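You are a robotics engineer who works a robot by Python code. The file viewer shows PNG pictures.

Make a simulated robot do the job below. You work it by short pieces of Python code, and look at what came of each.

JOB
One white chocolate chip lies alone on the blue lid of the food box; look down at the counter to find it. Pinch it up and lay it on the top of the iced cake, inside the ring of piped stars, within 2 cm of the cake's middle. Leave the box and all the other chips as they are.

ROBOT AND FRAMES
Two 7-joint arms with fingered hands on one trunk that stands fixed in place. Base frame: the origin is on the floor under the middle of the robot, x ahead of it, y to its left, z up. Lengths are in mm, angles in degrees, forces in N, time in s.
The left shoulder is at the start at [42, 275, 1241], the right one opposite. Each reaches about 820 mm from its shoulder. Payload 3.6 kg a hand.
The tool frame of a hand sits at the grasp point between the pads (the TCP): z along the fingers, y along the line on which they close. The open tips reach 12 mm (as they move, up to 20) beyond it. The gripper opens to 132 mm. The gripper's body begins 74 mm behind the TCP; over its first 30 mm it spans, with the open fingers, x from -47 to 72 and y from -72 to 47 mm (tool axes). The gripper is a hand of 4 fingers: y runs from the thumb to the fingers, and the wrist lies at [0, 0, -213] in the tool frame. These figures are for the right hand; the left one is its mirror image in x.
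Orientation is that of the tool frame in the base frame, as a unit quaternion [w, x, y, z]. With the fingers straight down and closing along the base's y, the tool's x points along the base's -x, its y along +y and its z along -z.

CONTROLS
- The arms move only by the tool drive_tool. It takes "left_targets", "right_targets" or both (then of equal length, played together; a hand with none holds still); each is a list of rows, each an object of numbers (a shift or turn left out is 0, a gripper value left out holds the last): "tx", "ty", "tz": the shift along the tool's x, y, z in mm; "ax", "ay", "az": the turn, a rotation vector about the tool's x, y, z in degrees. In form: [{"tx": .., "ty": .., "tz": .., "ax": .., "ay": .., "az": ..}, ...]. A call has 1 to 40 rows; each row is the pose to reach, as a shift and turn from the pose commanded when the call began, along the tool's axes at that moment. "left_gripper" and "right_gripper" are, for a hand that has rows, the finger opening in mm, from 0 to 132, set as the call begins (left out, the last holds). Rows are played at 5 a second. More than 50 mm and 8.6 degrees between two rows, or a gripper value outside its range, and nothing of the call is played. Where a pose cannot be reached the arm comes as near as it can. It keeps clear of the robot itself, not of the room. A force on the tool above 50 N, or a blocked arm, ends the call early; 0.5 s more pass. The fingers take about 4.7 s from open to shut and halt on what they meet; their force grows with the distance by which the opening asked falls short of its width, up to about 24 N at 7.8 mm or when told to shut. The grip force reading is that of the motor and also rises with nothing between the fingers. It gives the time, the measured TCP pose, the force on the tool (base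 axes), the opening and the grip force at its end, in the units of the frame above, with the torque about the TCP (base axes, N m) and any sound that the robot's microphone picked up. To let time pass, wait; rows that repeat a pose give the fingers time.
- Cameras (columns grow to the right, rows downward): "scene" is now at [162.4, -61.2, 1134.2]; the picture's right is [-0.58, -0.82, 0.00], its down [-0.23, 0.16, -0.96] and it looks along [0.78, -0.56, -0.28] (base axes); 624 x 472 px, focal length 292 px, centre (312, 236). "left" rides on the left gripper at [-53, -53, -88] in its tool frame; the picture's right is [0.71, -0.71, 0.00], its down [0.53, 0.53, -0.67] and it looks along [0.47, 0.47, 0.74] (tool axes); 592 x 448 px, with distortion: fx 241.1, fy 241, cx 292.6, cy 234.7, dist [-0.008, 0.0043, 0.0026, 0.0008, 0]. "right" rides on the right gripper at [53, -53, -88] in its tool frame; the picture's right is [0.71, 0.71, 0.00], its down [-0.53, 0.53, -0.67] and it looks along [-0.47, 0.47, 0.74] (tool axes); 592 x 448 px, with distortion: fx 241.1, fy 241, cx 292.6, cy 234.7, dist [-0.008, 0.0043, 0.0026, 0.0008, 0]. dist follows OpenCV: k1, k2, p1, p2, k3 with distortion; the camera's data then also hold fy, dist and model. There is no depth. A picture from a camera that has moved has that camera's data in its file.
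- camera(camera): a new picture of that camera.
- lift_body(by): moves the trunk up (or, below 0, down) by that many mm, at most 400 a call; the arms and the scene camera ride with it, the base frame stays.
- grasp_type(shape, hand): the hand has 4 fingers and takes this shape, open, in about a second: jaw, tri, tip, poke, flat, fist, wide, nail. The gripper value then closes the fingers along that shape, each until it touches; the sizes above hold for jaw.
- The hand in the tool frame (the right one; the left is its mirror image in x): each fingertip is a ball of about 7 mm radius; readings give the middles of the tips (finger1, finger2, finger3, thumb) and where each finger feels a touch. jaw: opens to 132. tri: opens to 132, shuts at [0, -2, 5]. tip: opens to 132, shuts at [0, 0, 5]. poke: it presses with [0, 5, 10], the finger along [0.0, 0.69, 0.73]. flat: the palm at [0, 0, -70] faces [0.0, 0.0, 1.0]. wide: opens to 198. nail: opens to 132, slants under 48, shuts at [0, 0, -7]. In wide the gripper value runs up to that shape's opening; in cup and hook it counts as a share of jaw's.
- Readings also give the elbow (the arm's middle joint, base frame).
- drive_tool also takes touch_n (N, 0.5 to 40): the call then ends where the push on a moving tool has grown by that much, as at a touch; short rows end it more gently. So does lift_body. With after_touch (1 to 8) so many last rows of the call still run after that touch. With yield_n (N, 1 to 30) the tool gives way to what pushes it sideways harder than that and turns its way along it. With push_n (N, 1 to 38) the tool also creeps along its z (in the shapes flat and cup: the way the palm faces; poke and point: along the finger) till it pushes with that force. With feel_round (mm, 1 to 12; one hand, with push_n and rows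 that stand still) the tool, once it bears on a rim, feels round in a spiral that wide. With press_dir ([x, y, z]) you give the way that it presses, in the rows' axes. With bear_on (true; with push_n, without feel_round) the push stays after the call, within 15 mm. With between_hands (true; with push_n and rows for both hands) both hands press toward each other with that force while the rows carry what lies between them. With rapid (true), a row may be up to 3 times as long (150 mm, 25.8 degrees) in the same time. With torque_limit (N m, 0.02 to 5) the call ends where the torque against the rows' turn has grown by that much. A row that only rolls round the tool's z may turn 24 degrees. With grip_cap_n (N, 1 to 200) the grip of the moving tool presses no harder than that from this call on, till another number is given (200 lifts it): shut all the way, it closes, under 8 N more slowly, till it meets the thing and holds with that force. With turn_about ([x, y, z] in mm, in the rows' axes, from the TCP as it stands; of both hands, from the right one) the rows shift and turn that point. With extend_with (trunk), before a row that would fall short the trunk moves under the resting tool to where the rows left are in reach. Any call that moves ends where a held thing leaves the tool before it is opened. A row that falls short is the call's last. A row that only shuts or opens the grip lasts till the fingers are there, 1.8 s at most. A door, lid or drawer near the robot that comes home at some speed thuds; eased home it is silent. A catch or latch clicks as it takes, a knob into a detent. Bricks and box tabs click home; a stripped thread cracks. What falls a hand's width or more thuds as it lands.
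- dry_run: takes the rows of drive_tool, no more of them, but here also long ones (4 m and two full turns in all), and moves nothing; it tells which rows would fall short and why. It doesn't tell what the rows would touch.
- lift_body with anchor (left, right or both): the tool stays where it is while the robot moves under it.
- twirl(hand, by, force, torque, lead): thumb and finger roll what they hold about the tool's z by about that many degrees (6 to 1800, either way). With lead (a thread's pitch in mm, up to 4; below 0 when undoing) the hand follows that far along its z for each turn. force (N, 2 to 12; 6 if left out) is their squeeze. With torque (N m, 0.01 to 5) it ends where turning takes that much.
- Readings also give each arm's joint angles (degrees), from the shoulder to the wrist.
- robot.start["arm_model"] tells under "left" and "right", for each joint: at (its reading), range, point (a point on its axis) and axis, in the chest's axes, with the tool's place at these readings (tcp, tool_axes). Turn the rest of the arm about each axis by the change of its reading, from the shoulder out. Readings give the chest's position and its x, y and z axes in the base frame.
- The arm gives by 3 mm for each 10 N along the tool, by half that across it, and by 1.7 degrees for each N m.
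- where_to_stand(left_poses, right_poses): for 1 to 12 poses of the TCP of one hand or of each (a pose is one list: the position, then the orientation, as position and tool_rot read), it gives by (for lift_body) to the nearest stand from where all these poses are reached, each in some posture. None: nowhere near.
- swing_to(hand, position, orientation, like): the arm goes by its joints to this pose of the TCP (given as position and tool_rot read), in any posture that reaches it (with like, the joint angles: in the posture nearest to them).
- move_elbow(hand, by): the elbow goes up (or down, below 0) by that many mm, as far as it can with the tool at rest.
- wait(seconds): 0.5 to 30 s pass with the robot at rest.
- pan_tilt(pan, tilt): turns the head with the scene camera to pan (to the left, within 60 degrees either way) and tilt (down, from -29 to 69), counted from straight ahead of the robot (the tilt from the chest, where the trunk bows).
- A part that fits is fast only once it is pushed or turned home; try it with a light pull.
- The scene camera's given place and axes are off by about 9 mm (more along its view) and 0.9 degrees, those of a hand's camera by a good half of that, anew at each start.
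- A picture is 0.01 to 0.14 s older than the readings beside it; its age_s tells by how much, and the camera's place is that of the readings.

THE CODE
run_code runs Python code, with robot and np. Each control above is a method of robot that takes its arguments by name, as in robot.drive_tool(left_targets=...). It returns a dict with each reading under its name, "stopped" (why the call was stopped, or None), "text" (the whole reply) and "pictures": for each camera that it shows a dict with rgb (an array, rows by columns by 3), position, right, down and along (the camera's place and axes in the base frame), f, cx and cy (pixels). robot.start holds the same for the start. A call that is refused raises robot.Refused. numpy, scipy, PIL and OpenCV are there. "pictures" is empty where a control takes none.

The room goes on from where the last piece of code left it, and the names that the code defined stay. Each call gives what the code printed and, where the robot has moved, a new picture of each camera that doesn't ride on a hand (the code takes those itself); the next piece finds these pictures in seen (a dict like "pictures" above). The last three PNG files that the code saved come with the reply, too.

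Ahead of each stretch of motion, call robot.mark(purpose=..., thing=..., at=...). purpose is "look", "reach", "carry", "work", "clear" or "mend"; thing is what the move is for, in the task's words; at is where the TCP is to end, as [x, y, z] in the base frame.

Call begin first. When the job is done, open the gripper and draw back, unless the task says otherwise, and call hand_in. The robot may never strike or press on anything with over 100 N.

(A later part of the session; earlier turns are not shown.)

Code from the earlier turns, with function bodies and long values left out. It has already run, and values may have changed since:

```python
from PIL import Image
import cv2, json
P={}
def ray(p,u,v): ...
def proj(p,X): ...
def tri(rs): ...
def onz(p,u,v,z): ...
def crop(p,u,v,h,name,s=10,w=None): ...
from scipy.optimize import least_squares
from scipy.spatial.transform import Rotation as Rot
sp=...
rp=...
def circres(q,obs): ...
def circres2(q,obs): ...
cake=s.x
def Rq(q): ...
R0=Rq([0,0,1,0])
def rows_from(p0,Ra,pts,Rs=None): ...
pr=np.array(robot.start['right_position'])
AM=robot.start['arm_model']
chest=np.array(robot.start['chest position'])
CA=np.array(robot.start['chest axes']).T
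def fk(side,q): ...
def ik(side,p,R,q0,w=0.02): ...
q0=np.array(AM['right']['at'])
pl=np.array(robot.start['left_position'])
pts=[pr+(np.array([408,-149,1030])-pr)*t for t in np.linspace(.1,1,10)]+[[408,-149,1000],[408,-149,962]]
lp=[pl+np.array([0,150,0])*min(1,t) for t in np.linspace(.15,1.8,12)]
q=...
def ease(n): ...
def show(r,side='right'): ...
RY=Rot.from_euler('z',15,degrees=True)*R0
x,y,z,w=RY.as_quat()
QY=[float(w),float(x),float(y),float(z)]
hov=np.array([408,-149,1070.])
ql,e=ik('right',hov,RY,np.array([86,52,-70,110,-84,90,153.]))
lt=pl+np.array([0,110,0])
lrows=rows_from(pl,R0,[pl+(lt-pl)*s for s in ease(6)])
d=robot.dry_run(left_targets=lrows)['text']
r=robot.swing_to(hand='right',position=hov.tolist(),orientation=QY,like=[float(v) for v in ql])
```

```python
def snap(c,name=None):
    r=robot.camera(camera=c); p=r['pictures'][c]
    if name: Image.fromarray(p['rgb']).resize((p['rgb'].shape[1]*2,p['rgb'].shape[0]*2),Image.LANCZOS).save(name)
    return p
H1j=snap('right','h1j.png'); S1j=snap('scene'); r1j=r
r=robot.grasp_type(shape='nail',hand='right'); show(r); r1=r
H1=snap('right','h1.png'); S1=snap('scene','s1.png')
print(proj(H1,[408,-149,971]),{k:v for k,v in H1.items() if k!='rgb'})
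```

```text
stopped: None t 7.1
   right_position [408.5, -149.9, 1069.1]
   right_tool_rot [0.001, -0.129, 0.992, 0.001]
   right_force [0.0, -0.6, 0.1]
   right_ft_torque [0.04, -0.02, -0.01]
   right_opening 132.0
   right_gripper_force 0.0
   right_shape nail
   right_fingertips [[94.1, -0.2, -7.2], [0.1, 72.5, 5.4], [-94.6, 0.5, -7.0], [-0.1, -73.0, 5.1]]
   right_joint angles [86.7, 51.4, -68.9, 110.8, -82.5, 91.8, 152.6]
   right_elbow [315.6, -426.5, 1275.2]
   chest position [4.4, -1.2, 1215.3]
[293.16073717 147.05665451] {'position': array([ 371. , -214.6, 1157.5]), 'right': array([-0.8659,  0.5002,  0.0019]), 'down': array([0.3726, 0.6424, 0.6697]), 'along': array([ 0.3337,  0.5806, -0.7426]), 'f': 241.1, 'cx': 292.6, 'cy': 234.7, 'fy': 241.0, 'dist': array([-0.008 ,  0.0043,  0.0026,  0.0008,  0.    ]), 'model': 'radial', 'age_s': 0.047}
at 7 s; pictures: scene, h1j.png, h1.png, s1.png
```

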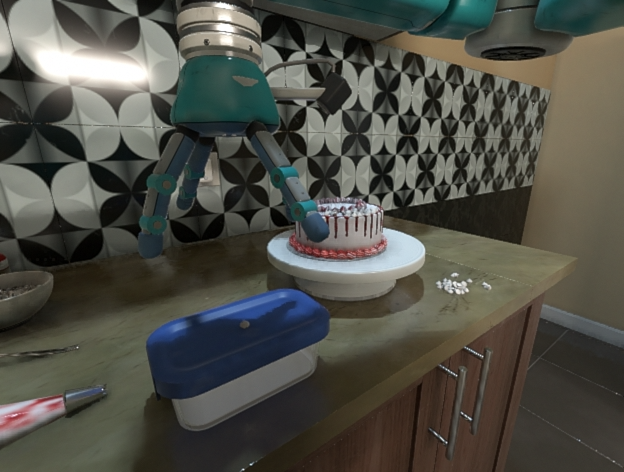

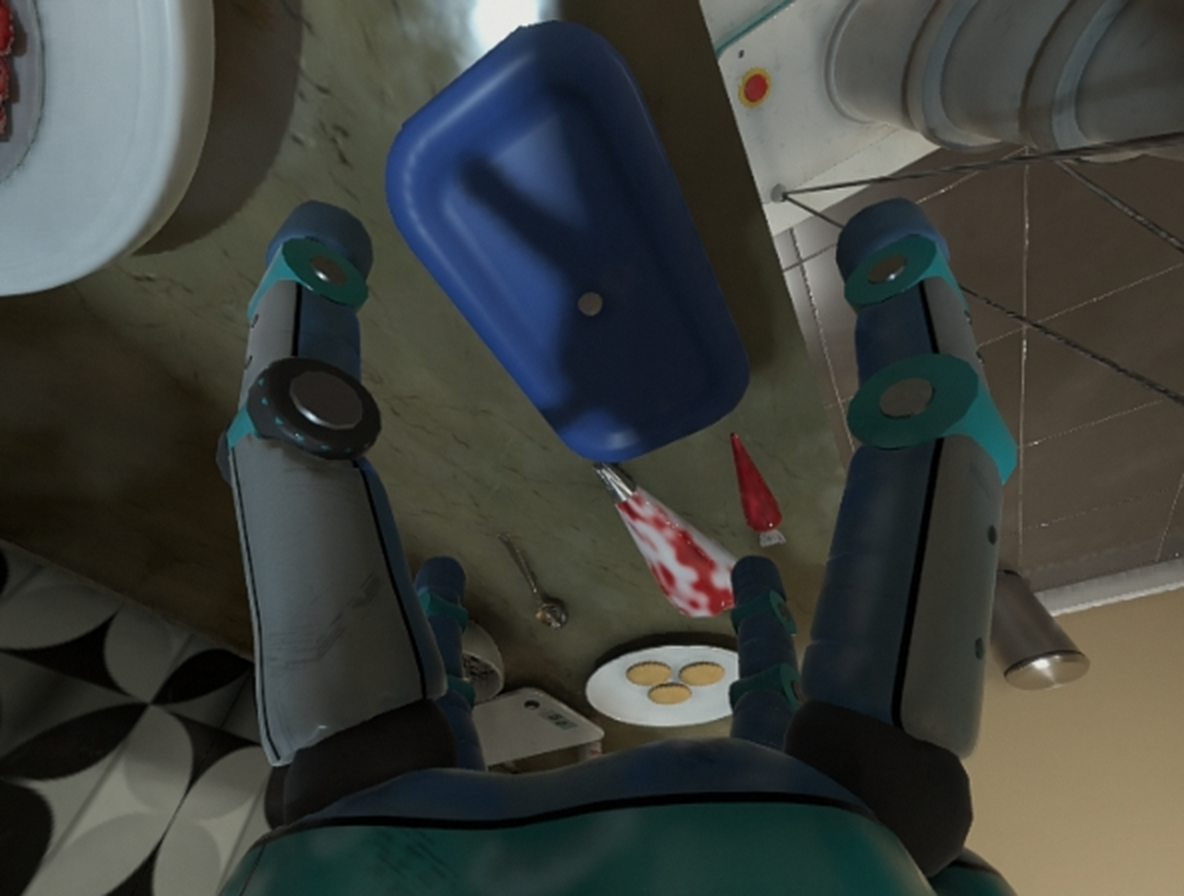

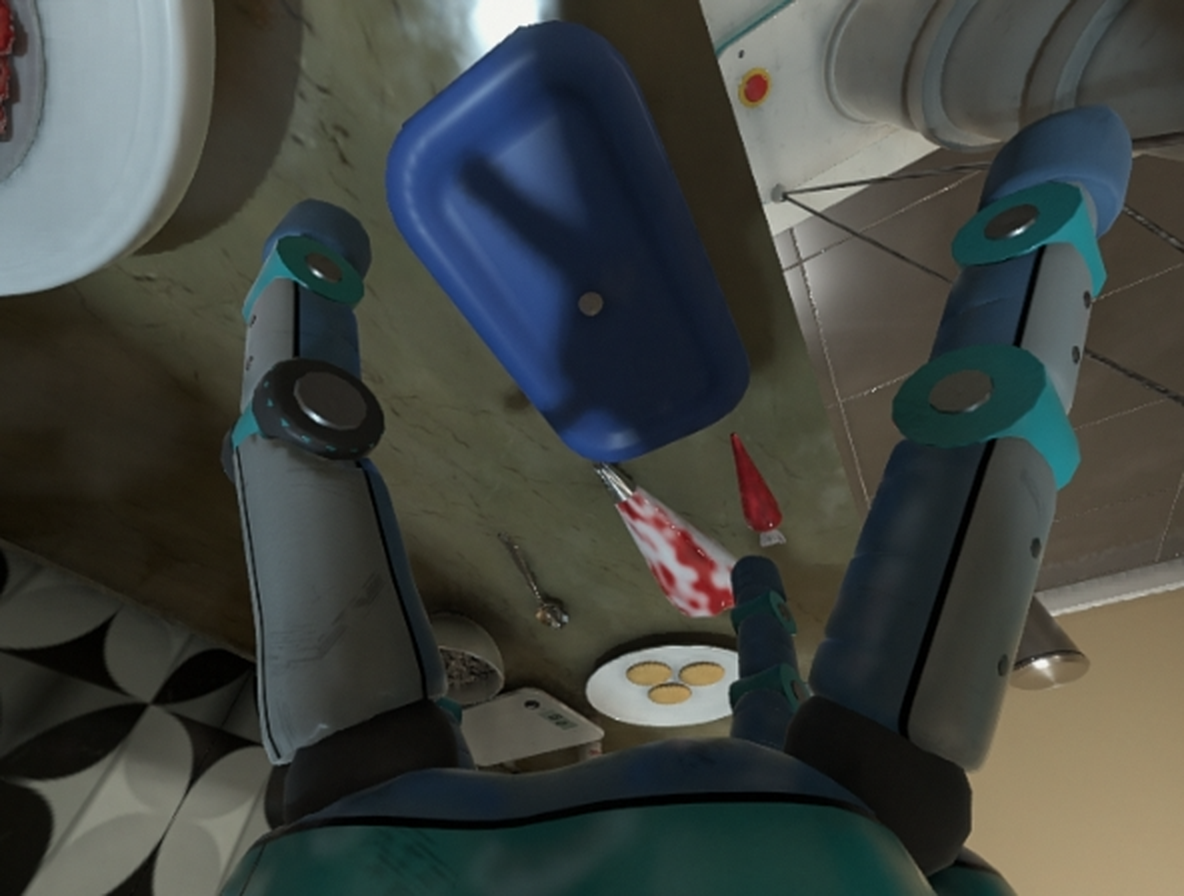

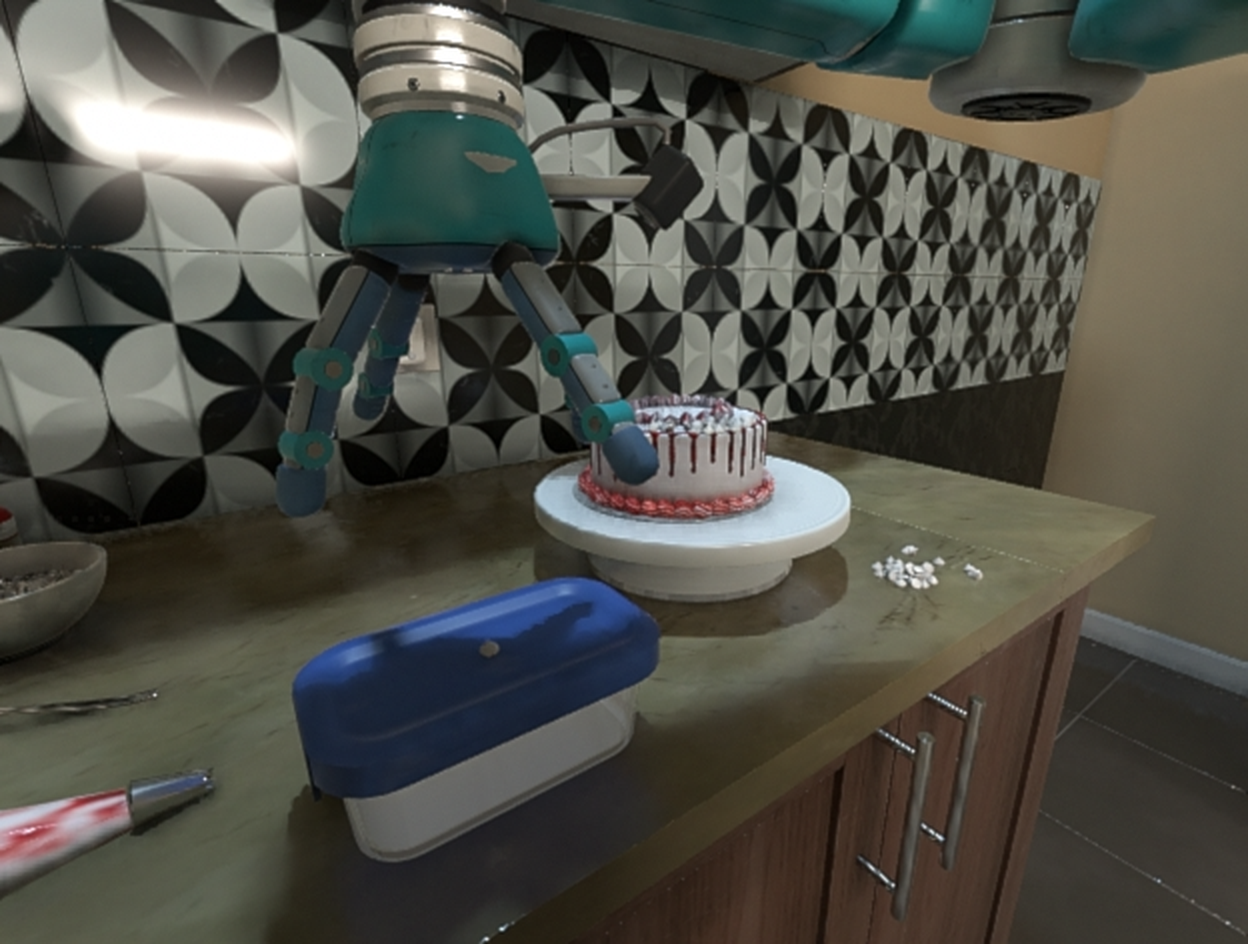

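```python
def blob(p,u,v,h=14):
    u,v=int(round(u)),int(round(v))
    a=p['rgb'][v-h:v+h+1,u-h:u+h+1].astype(float)
    s=a[...,0]/(a[...,2]+8)
    m=(s>0.62).astype(np.uint8)
    n,lab,st,c=cv2.connectedComponentsWithStats(m)
    i=1+np.argmin([np.linalg.norm(c[j]-h)+(100 if st[j,4]<8 else 0) for j in range(1,n)])
    return c[i]+[u-h,v-h],st[i]
b1,st=blob(H1,295,152); print(b1,st)
bs,st=blob(S1,244,324,9); print(bs,st)
b0,st=blob(P['right'],363,273,4); print(b0,st)
X,e=tri([ray(H1,*b1),ray(P['right'],*b0)]);print(X,e)
X,e=tri([ray(H1,*b1),ray(P['right'],*b0),ray(S1,*bs),ray(P['left'],393.5,13.2)]);print(X,e)
c1=onz(H1,*b1,X[2]); print(c1)
cmd=hov.copy()
tg=np.array([c1[0],c1[1],998.])
robot.mark(purpose='reach',thing='white chocolate chip on the blue lid',at=tg.tolist())
r=robot.drive_tool(right_targets=rows_from(cmd,RY,[cmd+(tg-cmd)*s for s in ease(18)]),right_gripper=21); show(r); cmd=tg; r2=r
H2=snap('right','h2.png'); S2=snap('scene'); crop(S2,244,300,60,'s2.png',s=7,w=90)
```

```text
[295.075 151.275] [  8   8  13  12 120]
[244.34920635 324.26984127] [ 5  6 10  8 63]
[362.23076923 272.76923077] [ 1  2  5  4 13]
[ 410.70123976 -144.20743743  966.5443621 ] [np.float64(1.5517151223816457), np.float64(1.5517151223817807)]
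[ 408.36291844 -148.54027635  970.66700048] [np.float64(3.181688499026535), np.float64(1.8616893428891301), np.float64(4.205961897388431), np.float64(1.7956498982323543)]
[ 408.43881472 -145.14933017  970.66700048]
stopped: None t 13.4
   right_position [407.2, -144.2, 998.0]
   right_tool_rot [0.001, -0.129, 0.992, 0.001]
   right_force [-0.3, -0.3, 0.1]
   right_ft_torque [0.02, 0.0, -0.01]
   right_opening 20.7
   right_gripper_force 0.1
   right_shape nail
   right_fingertips [[94.1, -0.2, -7.2], [-1.0, 17.0, -6.6], [-90.2, 0.0, -4.3], [0.7, -17.5, -7.1]]
   right_joint angles [80.1, 48.5, -73.6, 111.1, -91.2, 86.3, 153.5]
   right_elbow [322.6, -422.7, 1231.3]
   right joints allow a turn about the tool's z of [20.0, -320.0]
   chest position [4.4, -1.2, 1215.3]
at 13 s; pictures: scene, h2.png, s2.png
```

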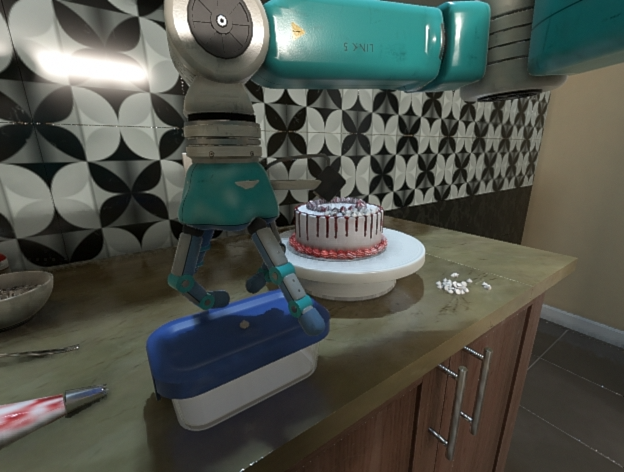

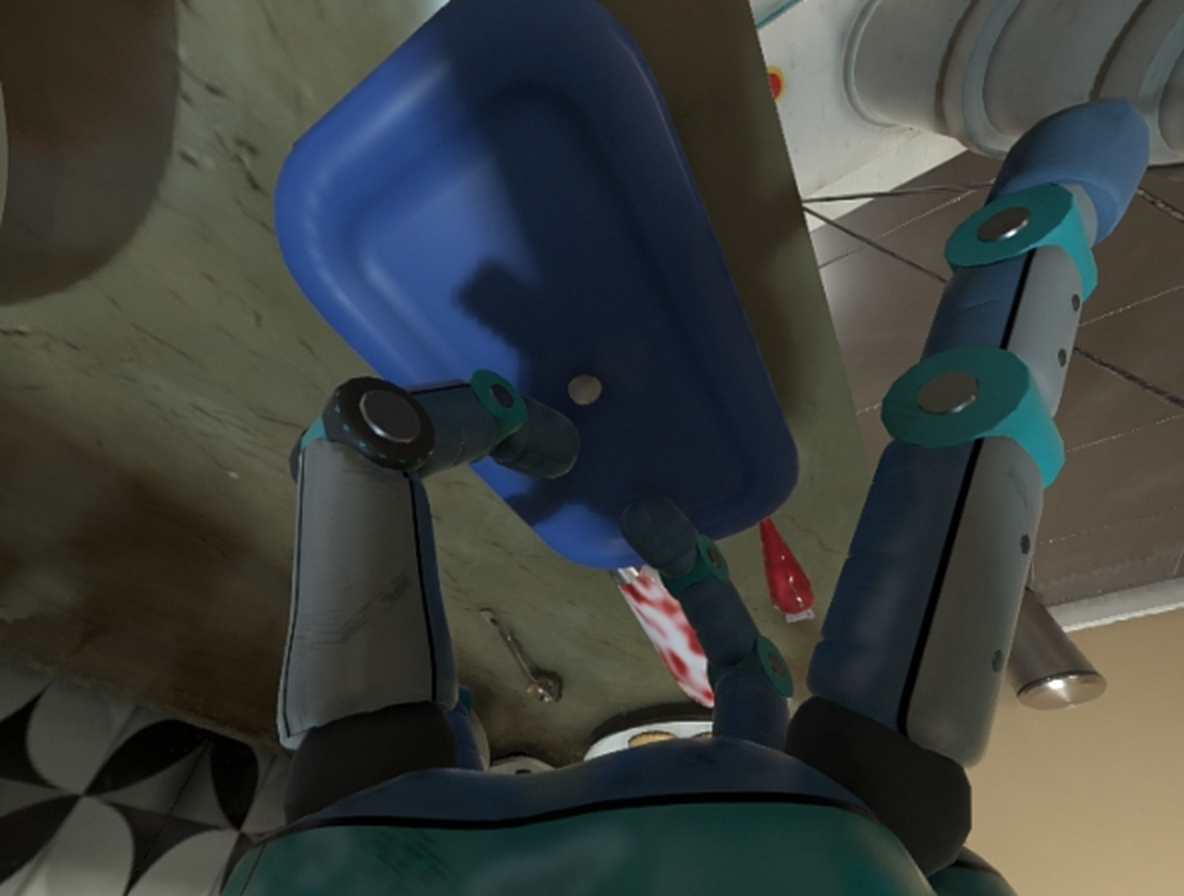

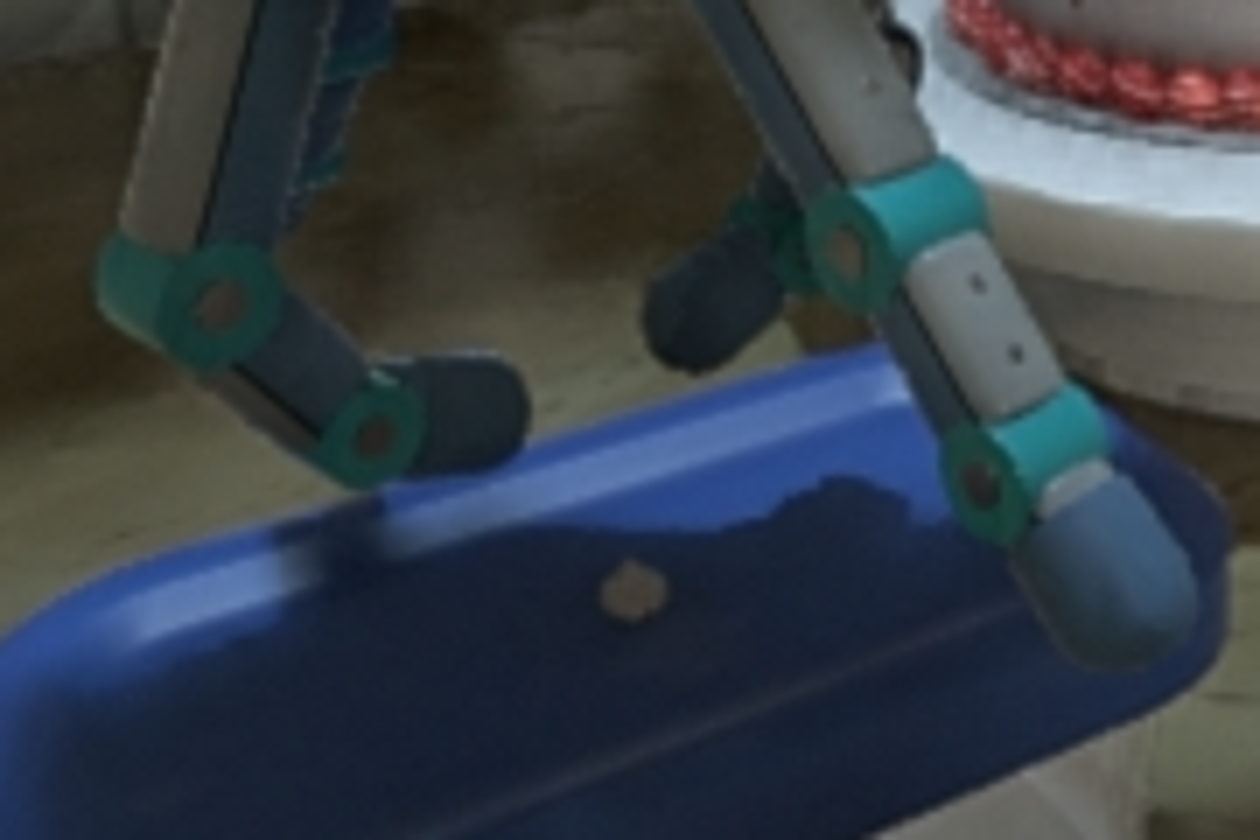

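```python
from PIL import ImageDraw
b2,st=blob(H2,292,195); print(b2,st)
print(tri([ray(H1,*b1),ray(H2,*b2)]),tri([ray(H1,*b1),ray(H2,*b2),ray(P['right'],*b0)]),tri([ray(H2,*b2),ray(S2,*bs)]))
def tips(r):
    return np.array(r['right_position'])+Rq(r['right_tool_rot']).apply(np.array(r['right_fingertips']))
def overlay(p,balls,u,v,h,w,s,name,gamma=.6):
    q=dict(p); q['rgb']=(255*(p['rgb']/255.)**gamma).astype(np.uint8)
    im=crop(q,u,v,h,None,s=s,w=w); D=ImageDraw.Draw(im)
    for X,rad in balls:
        c=(proj(p,X)+.5-[u-w,v-h])*s; rr=rad*p['f']/((np.array(X)-p['position'])@p['along'])*s
        D.ellipse([c[0]-rr,c[1]-rr,c[0]+rr,c[1]+rr],outline=(255,255,0)); D.ellipse([c[0]-2,c[1]-2,c[0]+2,c[1]+2],fill=(255,0,0))
    im.save(name)
T=tips(r2); print(T)
overlay(H2,[(t,7) for t in T],300,235,60,75,8,'a.png')
overlay(S2,[(t,7) for t in T],255,300,45,80,8,'b.png')
overlay(H1j,[(t,7) for t in tips(r1j)],296,210,130,210,3,'c.png')
```

```text
[292.05263158 194.36842105] [  6   6  17  16 209]
(array([ 409.9433048 , -143.70003674,  965.77453371]), [np.float64(0.6404934243481023), np.float64(0.6404934243480036)]) (array([ 410.53264337, -144.32431959,  966.55440504]), [np.float64(1.4516907765002516), np.float64(0.3243011016693044), np.float64(1.6627054602237787)]) (array([ 406.40022135, -150.08233062,  972.62961848]), [np.float64(2.467255295700958), np.float64(2.4672552957008334)])
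[[ 316.26854464 -168.47585337 1004.98880312]
 [ 403.80748391 -127.52446181 1004.6315353 ]
 [ 494.39248771 -121.14069673 1002.50206834]
 [ 410.98678704 -161.3128757  1005.06821967]]
at 13 s; pictures: a.png, b.png, c.png
```

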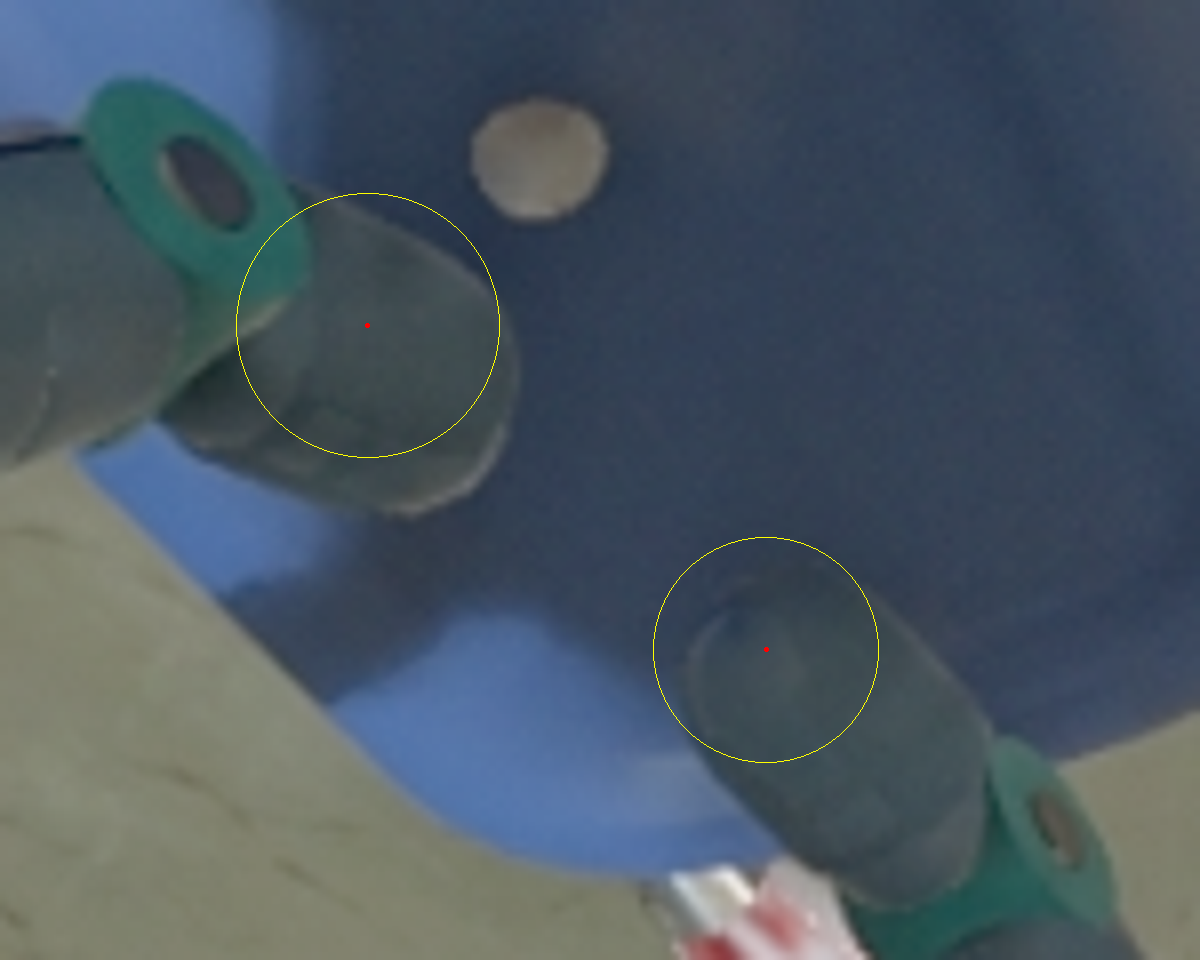

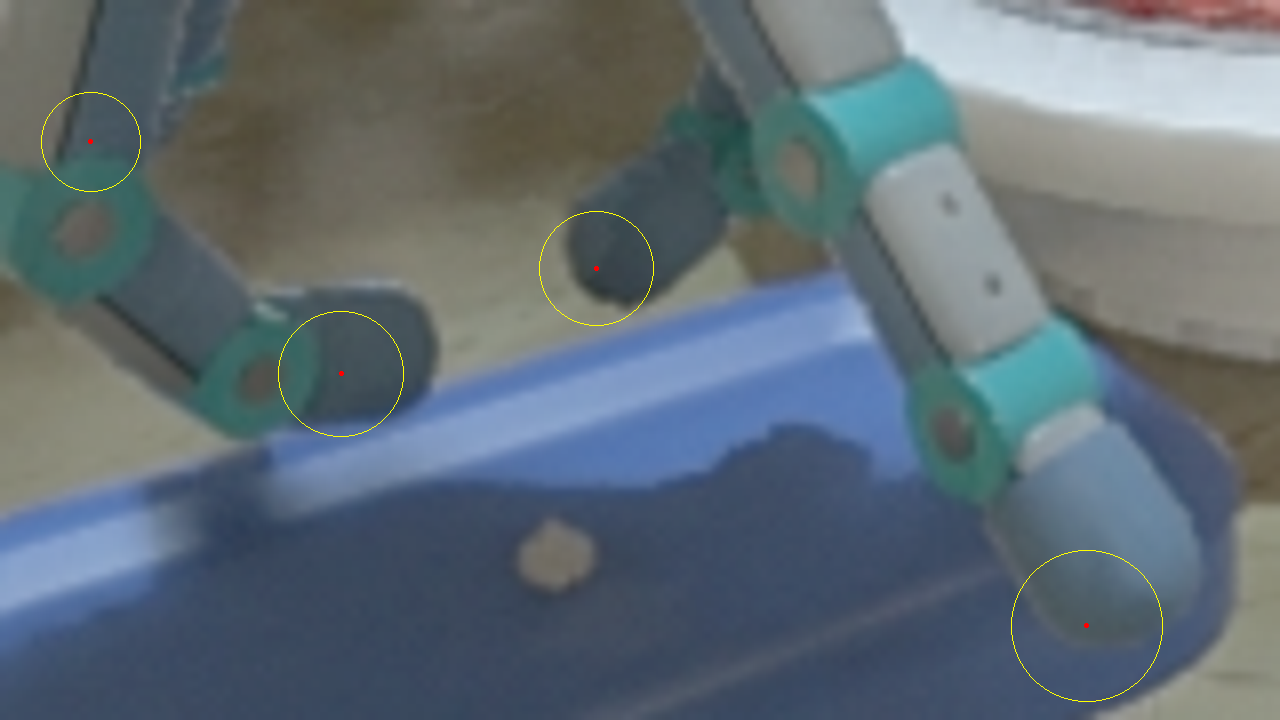

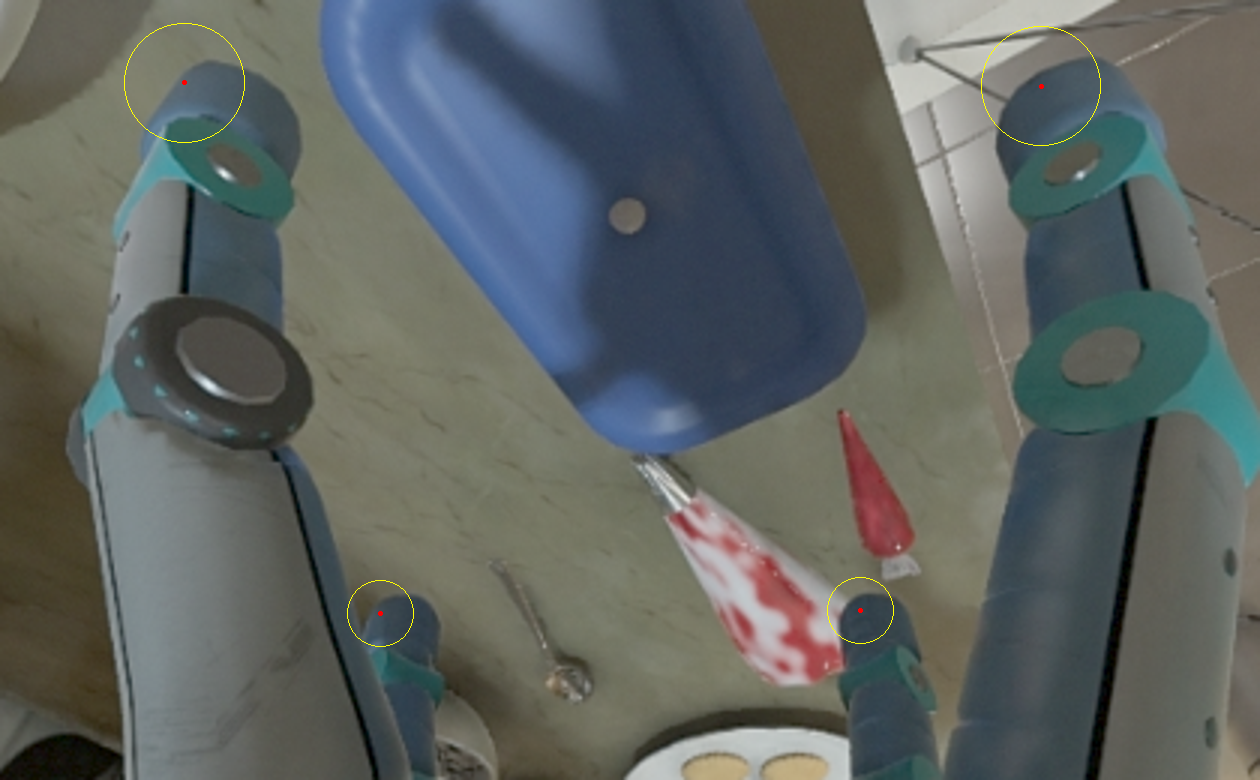

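```python
def corr(p,d):
    q=dict(p); M=np.array([p['right'],p['down'],p['along']]).T
    U,_,Vt=np.linalg.svd(M); M=U@Vt
    q['position']=np.array(p['position'])+M@d[:3]
    M2=M@Rot.from_rotvec(d[3:],degrees=True).as_matrix()
    q['right'],q['down'],q['along']=M2.T
    return q
def cp(o,s,uv): return np.array(o)+np.array(uv)/s-.5
Tj=tips(r1j)
known=[('r',H2,T[3],cp((225,175),8,(390,375)),1.5),('r',H2,T[1],cp((225,175),8,(800,675)),1.5),
 ('s',S2,T[1],cp((175,255),8,(376,350)),.8),('s',S2,T[3],cp((175,255),8,(623,245)),.8),('s',S2,T[0],cp((175,255),8,(1115,567)),1.2),
 ('r',H1j,Tj[3],cp((86,80),3,(228,125)),3),('r',H1j,Tj[0],cp((86,80),3,(1072,125)),3),('r',H1j,Tj[2],cp((86,80),3,(403,628)),2),('r',H1j,Tj[1],cp((86,80),3,(874,627)),2)]
T0=tips(robot.start)
print([np.round(2*proj(P['scene'],t)) for t in T0])
for t in T0:
    cands=np.array([(927,237),(994,215),(1112,231),(1250,208)])
    c=cands[np.linalg.norm(cands-2*proj(P['scene'],t),axis=1).argmin()]
    if c[0]<1240: known.append(('s',P['scene'],t,c/2-.5,1.2))
h=lambda u,v: np.array([u,v])/2-.5
tracks={'chip':[('r',P['right'],b0,.7),('r',H1,b1,.4),('r',H2,b2,.4),('s',S1,bs,.4),('l',P['left'],np.array([393.5,13.2]),.7)],
 'estop':[('r',P['right'],h(774,224),1),('r',H1,h(756,87),1)],
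 'redtip':[('r',H1,h(734,433),1),('l',P['left'],h(599,249),1)],
 'spoon':[('r',P['right'],h(676,617),1.5),('r',H1,h(503,535),1.5),('r',H2,h(484,610),1.5),('s',S1,h(157,693),1.5)]}
def bundle(known,tracks,extra=None,x_extra=[]):
    names=list(tracks)
    X0=[tri([ray(p,*uv) for _,p,uv,_ in tracks[n]])[0] for n in names]
    ix={'r':0,'s':6,'l':12}
    def f(x):
        out=[x[0:3]/3,x[3:6]/.35,x[6:9]/6,x[9:12]/.55,x[12:15]/3,x[15:18]/.35]
        for c,p,X,uv,sg in known: out.append((proj(corr(p,x[ix[c]:ix[c]+6]),X)-uv)/sg)
        for i,n in enumerate(names):
            for c,p,uv,sg in tracks[n]: out.append((proj(corr(p,x[ix[c]:ix[c]+6]),x[18+3*i:21+3*i])-uv)/sg)
        if extra: out.append(extra(x))
        return np.concatenate(out)
    s=least_squares(f,np.r_[np.zeros(18),np.ravel(X0),x_extra],loss='soft_l1')
    sd=np.sqrt(np.diag(np.linalg.inv(s.jac.T@s.jac)))
    print(np.round(s.x[:18].reshape(3,6),2))
    for i,n in enumerate(names): print(n,np.round(s.x[18+3*i:21+3*i],1),np.round(sd[18+3*i:21+3*i],1))
    print(np.round(s.fun,1))
    return s.x,sd
cal,sd=bundle(known,tracks)
s=least_squares(circres2,cake,args=([(corr(P['scene'],cal[6:12]),sp),(corr(P['right'],cal[:6]),rp)],)); print(s.x,np.round(s.fun,1))
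```

```text
[array([1239.,  226.]), array([986., 232.]), array([918., 249.]), array([1099.,  248.])]
[[-2.29 -2.93 -2.85  0.02 -0.23 -0.41]
 [ 1.44  3.76  0.86 -0.06 -0.91  0.82]
 [-1.11 -1.09 -2.16  0.05  0.07 -0.2 ]]
chip [ 410.9 -148.9  965.6] [0.8 0.5 0.9]
estop [181.8 -50.5 232.7] [ 5.4  5.  17.3]
redtip [385.4  -2.9 903.6] [1.7 2.9 4.2]
spoon [579.4   3.6 905. ] [4.2 2.8 3.1]
[-0.8 -1.  -1.   0.1 -0.6 -1.2  0.2  0.6  0.1 -0.1 -1.7  1.5 -0.4 -0.4
 -0.7  0.1  0.2 -0.6  2.7  0.7  0.3  1.6 -0.3 -0.4  0.7 -0.4  0.4  1.9
 -0.5 -0.9 -2.2 -0.  -0.9 -0.8 -0.9 -0.5  0.2  0.3 -0.4 -0.1 -0.2  0.1
  1.   0.4 -1.6 -0.2  0.9 -0.1 -0.2 -0.1 -0.2 -0.4  0.9 -0.  -0.6 -0.1
 -0.8 -0.1  0.3  0.8  0.1  0.5 -0.7 -0.2  0.4  0.   0.   0.1]
[ 550.80285437 -382.79573713 1034.87604389   74.11848995] [-0.8  0.1  0.1  0.3  0.2  0.1  0.2  0.3  0.5  0.7  0.7  1.2  0.  -0.
 -0.7 -0.7 -0.5 -0.2  0.3 -0.5 -0.4  0.   0.8  1. ]
at 13 s; pictures: none, as the robot has not moved
```

```python
chip=cal[18:21].copy()
off=np.array(r2['right_position'])-cmd
tg=np.array([chip[0],chip[1],968.])-off*0.7
pts=[]
for s_ in ease(8):
    p=cmd+(tg-cmd)*s_; p[:2]=cmd[:2]+(tg-cmd)[:2]*min(1,s_*1.6); pts.append(p)
robot.mark(purpose='reach',thing='white chocolate chip on the blue lid',at=tg.tolist())
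r=robot.drive_tool(right_targets=rows_from(cmd,RY,pts),touch_n=3); show(r); cmd=tg; r3=r
H3=snap('right'); S3=snap('scene')
T3=tips(r3)
overlay(corr(H3,cal[:6]),[(t,7) for t in T3]+[(chip,5)],300,235,60,75,8,'a.png')
overlay(corr(S3,cal[6:12]),[(t,7) for t in T3]+[(chip,5)],255,320,45,80,8,'b.png')
```

```text
stopped: None t 15.3
   right_position [411.7, -149.0, 967.2]
   right_tool_rot [0.0, -0.129, 0.992, 0.001]
   right_force [0.2, 0.7, -0.3]
   right_ft_torque [-0.01, 0.02, -0.01]
   right_opening 20.7
   right_gripper_force 0.1
   right_shape nail
   right_fingertips [[94.1, -0.2, -7.2], [-1.0, 17.0, -6.6], [-90.2, 0.0, -4.3], [0.7, -17.5, -7.1]]
   right_joint angles [77.2, 47.9, -75.5, 110.0, -94.7, 84.0, 152.5]
   right_elbow [319.4, -422.8, 1215.6]
   right joints allow a turn about the tool's z of [20.0, -320.0]
   chest position [4.4, -1.2, 1215.3]
at 15 s; pictures: scene, a.png, b.png
```

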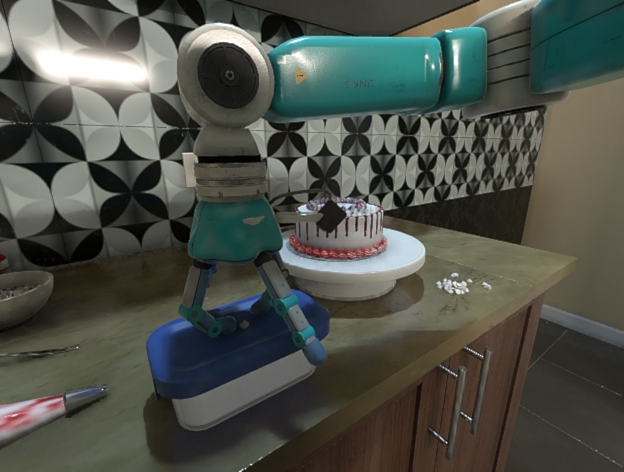

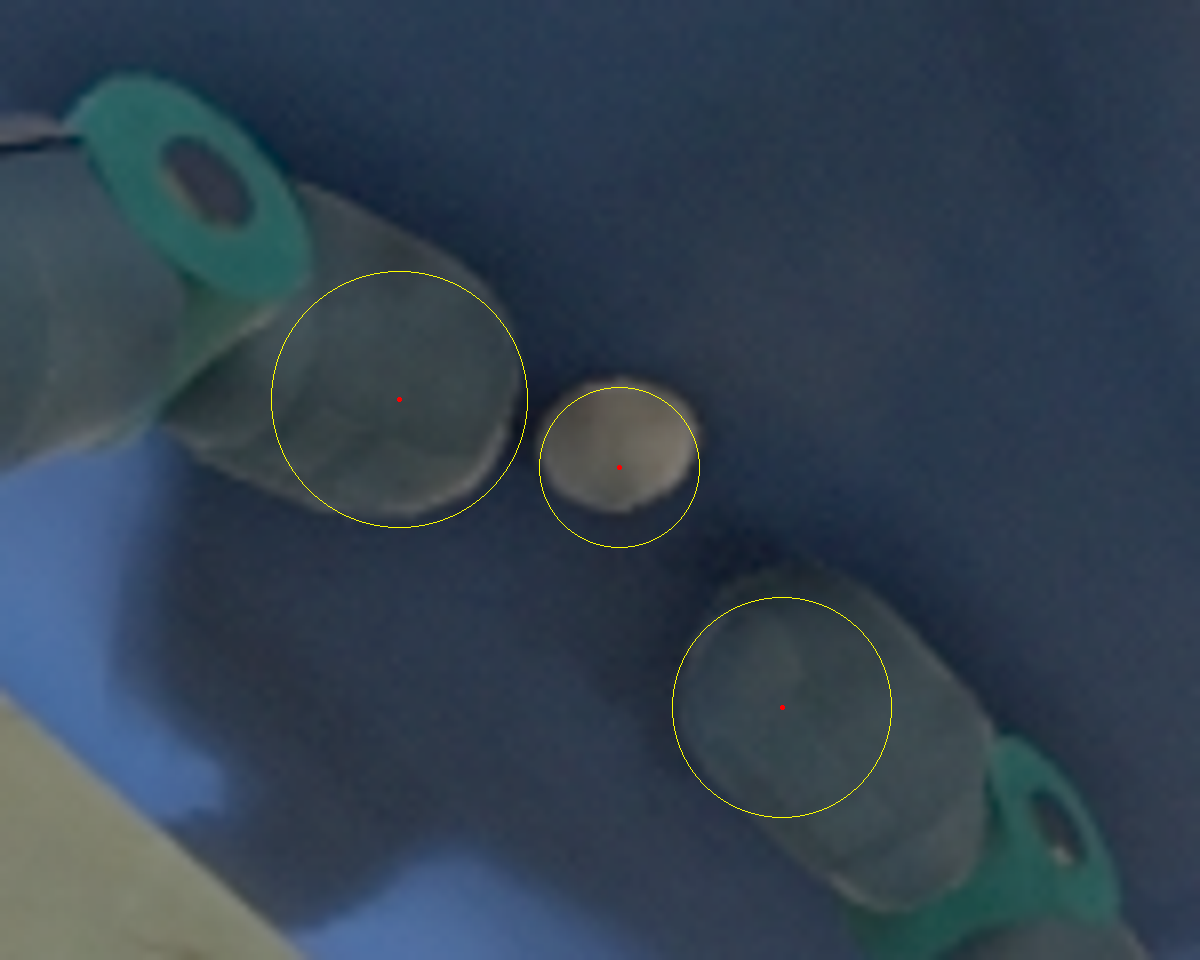

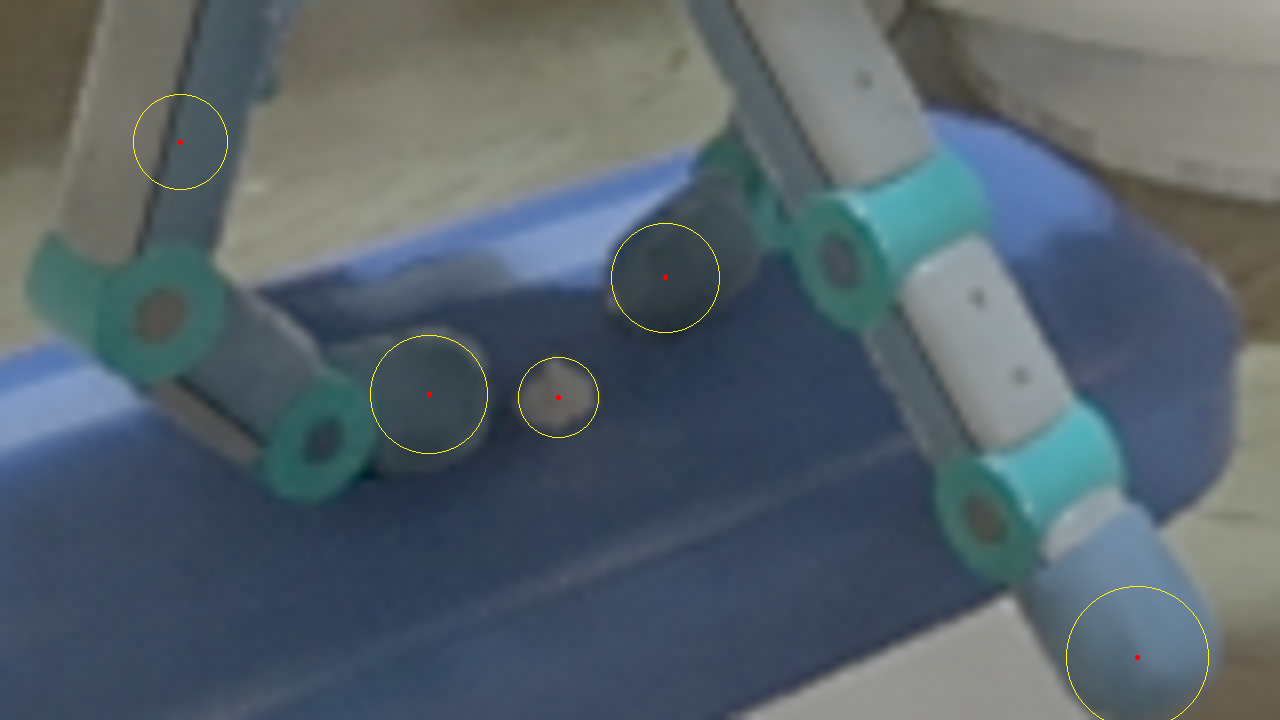

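```python
robot.mark(purpose='reach',thing='white chocolate chip on the blue lid',at=[410.7,-149.4,962.5])
row=dict(tx=0.9,ty=-0.3,tz=0.)
r=robot.drive_tool(right_targets=[row]*5,push_n=3); print(r['text'])
if r['right_force'][2]>1.5:
    r=robot.drive_tool(right_targets=[dict(tz=0.)]*6,right_gripper=0,grip_cap_n=5,push_n=3); print(r['text'])
r4=r
H4=snap('right'); S4=snap('scene')
overlay(corr(H4,cal[:6]),[],300,235,60,75,8,'a.png')
overlay(corr(S4,cal[6:12]),[],255,320,45,80,8,'b.png')
```

```text
time: 16.6
left_position: [418.7, 88.2, 1187.6]
left_tool_rot: [0.0, 0.0, 1.0, 0.0]
left_force: [-0.2, 0.9, 0.5]
left_mean force: [-0.18, -0.23, 0.03]
left_ft_torque: [0.01, 0.02, -0.02]
left_opening: 132.1
left_gripper_force: 0.0
left_shape: jaw
left_fingertips: [[-73.2, 0.3, 5.8], [0.3, 72.6, 4.3], [73.0, 0.0, 5.0], [-0.7, -72.7, 4.4]]
left_joint angles: [101.3, 41.8, -64.3, 94.8, -72.1, 101.9, -12.4]
left_elbow: [330.7, 358.4, 1334.6]
right_position: [410.5, -150.4, 962.7]
right_tool_rot: [0.001, -0.129, 0.992, 0.001]
right_force: [1.0, -0.5, 3.0]
right_mean force: [0.19, 0.02, 0.54]
right_ft_torque: [0.02, 0.02, -0.02]
right_opening: 21.1
right_gripper_force: 0.0
right_shape: nail
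right_fingertips: [[94.1, -0.2, -7.2], [-1.0, 17.0, -6.6], [-90.2, 0.0, -4.3], [0.7, -17.5, -7.1]]
right_touch: [-, [0.0, 17.3, -0.3], -, [-0.8, -15.8, 0.1]]
right_joint angles: [76.8, 47.7, -75.8, 110.1, -95.3, 83.6, 152.7]
right_elbow: [320.3, -421.4, 1211.3]
right joints allow a turn about the tool's z of: [20.0, -320.0]
trunk travel left (down, up): [-492.0, 184.0]
chest position: [4.3, -1.2, 1215.4]
chest axes: [[0.9999, 0.0, -0.0123], [0.0, 1.0, 0.0], [0.0123, 0.0, 0.9999]]
head pan, tilt: [-35.3, 16.2]
time: 18.8
left_position: [418.6, 88.1, 1187.6]
left_tool_rot: [0.0, 0.0, 1.0, 0.0]
left_force: [-0.7, 0.4, 0.7]
left_mean force: [-0.16, -0.15, 0.07]
left_ft_torque: [-0.03, -0.01, 0.0]
left_opening: 132.1
left_gripper_force: 0.0
left_shape: jaw
left_fingertips: [[-73.2, 0.3, 5.8], [0.3, 72.6, 4.3], [73.0, 0.0, 5.0], [-0.7, -72.7, 4.4]]
left_joint angles: [101.3, 41.8, -64.3, 94.8, -72.1, 101.9, -12.4]
left_elbow: [330.7, 358.4, 1334.6]
right_position: [410.3, -150.5, 962.6]
right_tool_rot: [0.001, -0.129, 0.992, 0.001]
right_force: [0.1, -0.8, 2.9]
right_mean force: [-0.26, -0.54, 3.06]
right_ft_torque: [-0.01, -0.02, 0.02]
right_opening: 3.9
right_gripper_force: 5.2
right_shape: nail
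right_fingertips: [[83.1, 0.4, 1.6], [0.1, 7.8, -6.2], [-80.9, 0.1, 1.3], [0.9, -7.9, -6.8]]
right_touch: [-, [-1.3, 3.9, -1.8], -, [0.6, -5.6, -1.1]]
right_joint angles: [76.8, 47.7, -75.8, 110.0, -95.3, 83.7, 152.7]
right_elbow: [320.3, -421.4, 1211.3]
right joints allow a turn about the tool's z of: [20.0, -320.0]
trunk travel left (down, up): [-492.0, 184.0]
chest position: [4.2, -1.3, 1215.3]
chest axes: [[0.9999, 0.0, -0.0122], [0.0, 1.0, 0.0], [0.0122, 0.0, 0.9999]]
head pan, tilt: [-35.3, 16.2]
at 19 s; pictures: scene, a.png, b.png
```

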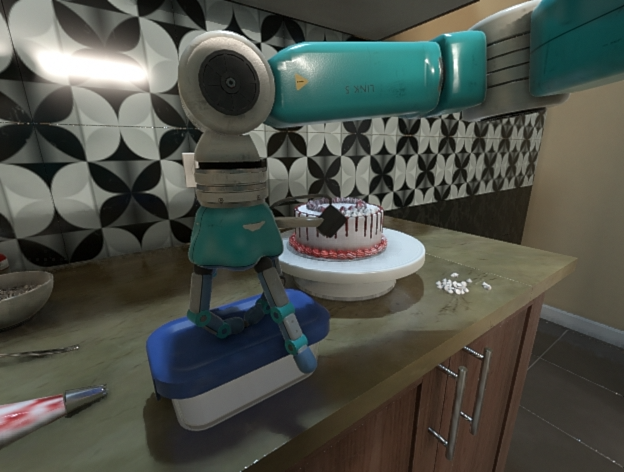

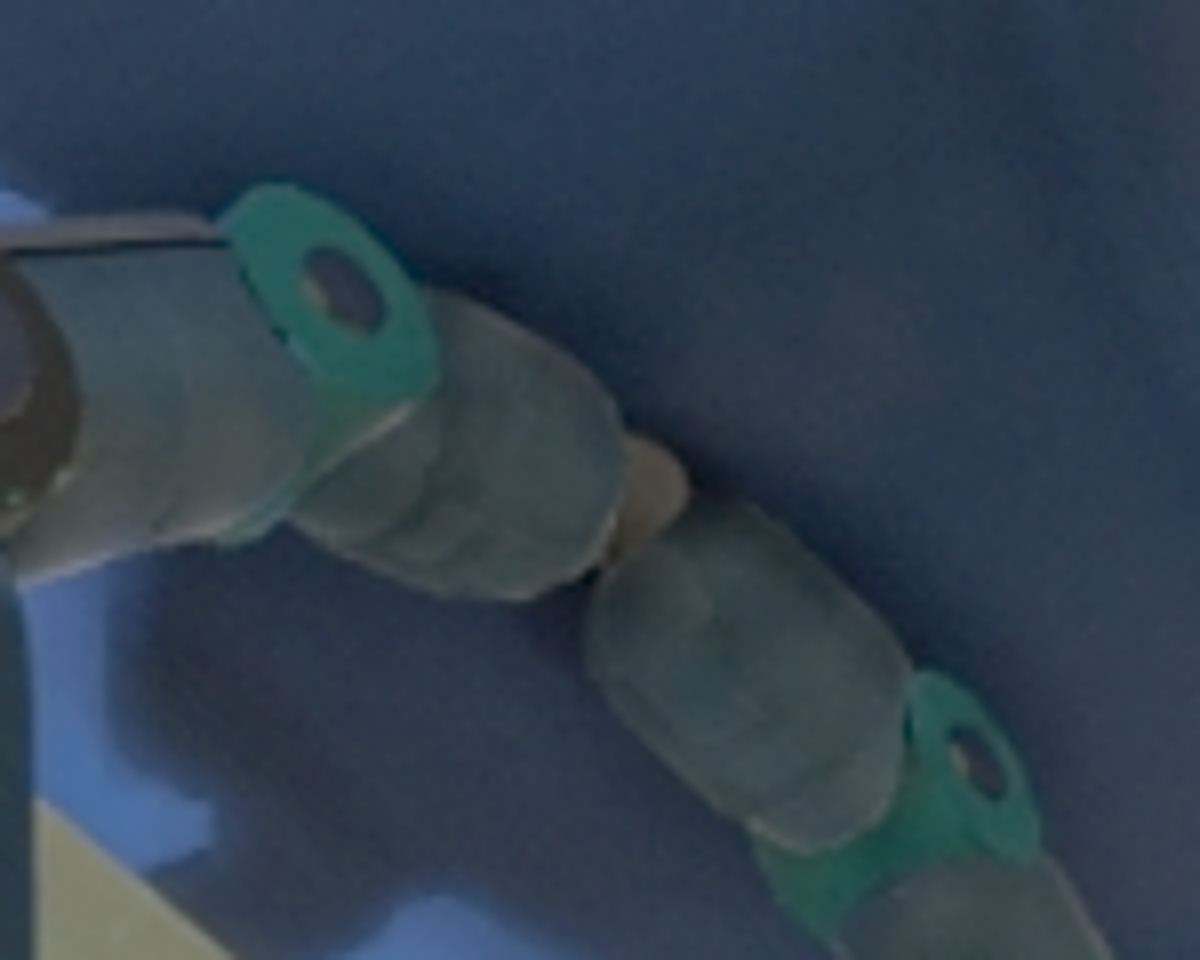

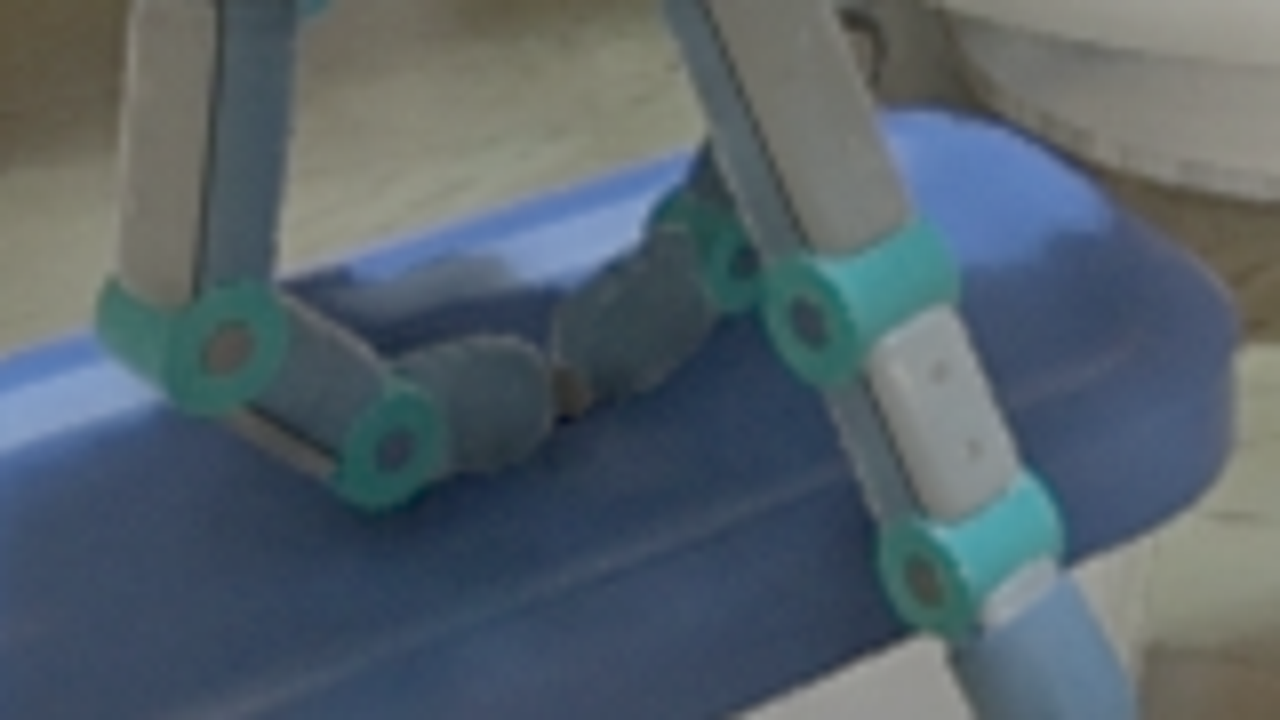

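```python
robot.mark(purpose='carry',thing='white chocolate chip',at=[410.3,-150.5,1002])
r=robot.drive_tool(right_targets=[dict(tz=-z) for z in (4,11,19,27,35,41)]); show(r); r5=r
H5=snap('right'); S5=snap('scene')
overlay(corr(H5,cal[:6]),[],300,225,70,85,7,'a.png')
overlay(corr(S5,cal[6:12]),[],255,300,45,80,8,'b.png')
```

```text
stopped: None t 20.6
   right_position [410.8, -150.1, 1003.2]
   right_tool_rot [0.0, -0.129, 0.992, 0.001]
   right_force [-0.5, -0.5, 1.0]
   right_ft_torque [0.03, -0.01, 0.01]
   right_opening 3.3
   right_gripper_force 5.0
   right_shape nail
   right_fingertips [[83.1, 0.4, 1.6], [0.1, 7.8, -6.2], [-79.8, -0.6, 1.4], [0.9, -7.9, -6.8]]
   right_touch [None, [-0.8, 3.7, -2.4], None, [0.7, -3.7, -2.5]]
   right_joint angles [80.1, 49.3, -72.9, 111.0, -90.6, 86.9, 152.7]
   right_elbow [320.0, -425.1, 1231.6]
   right joints allow a turn about the tool's z of [20.0, -320.0]
   chest position [4.4, -1.2, 1215.3]
at 21 s; pictures: scene, a.png, b.png
```

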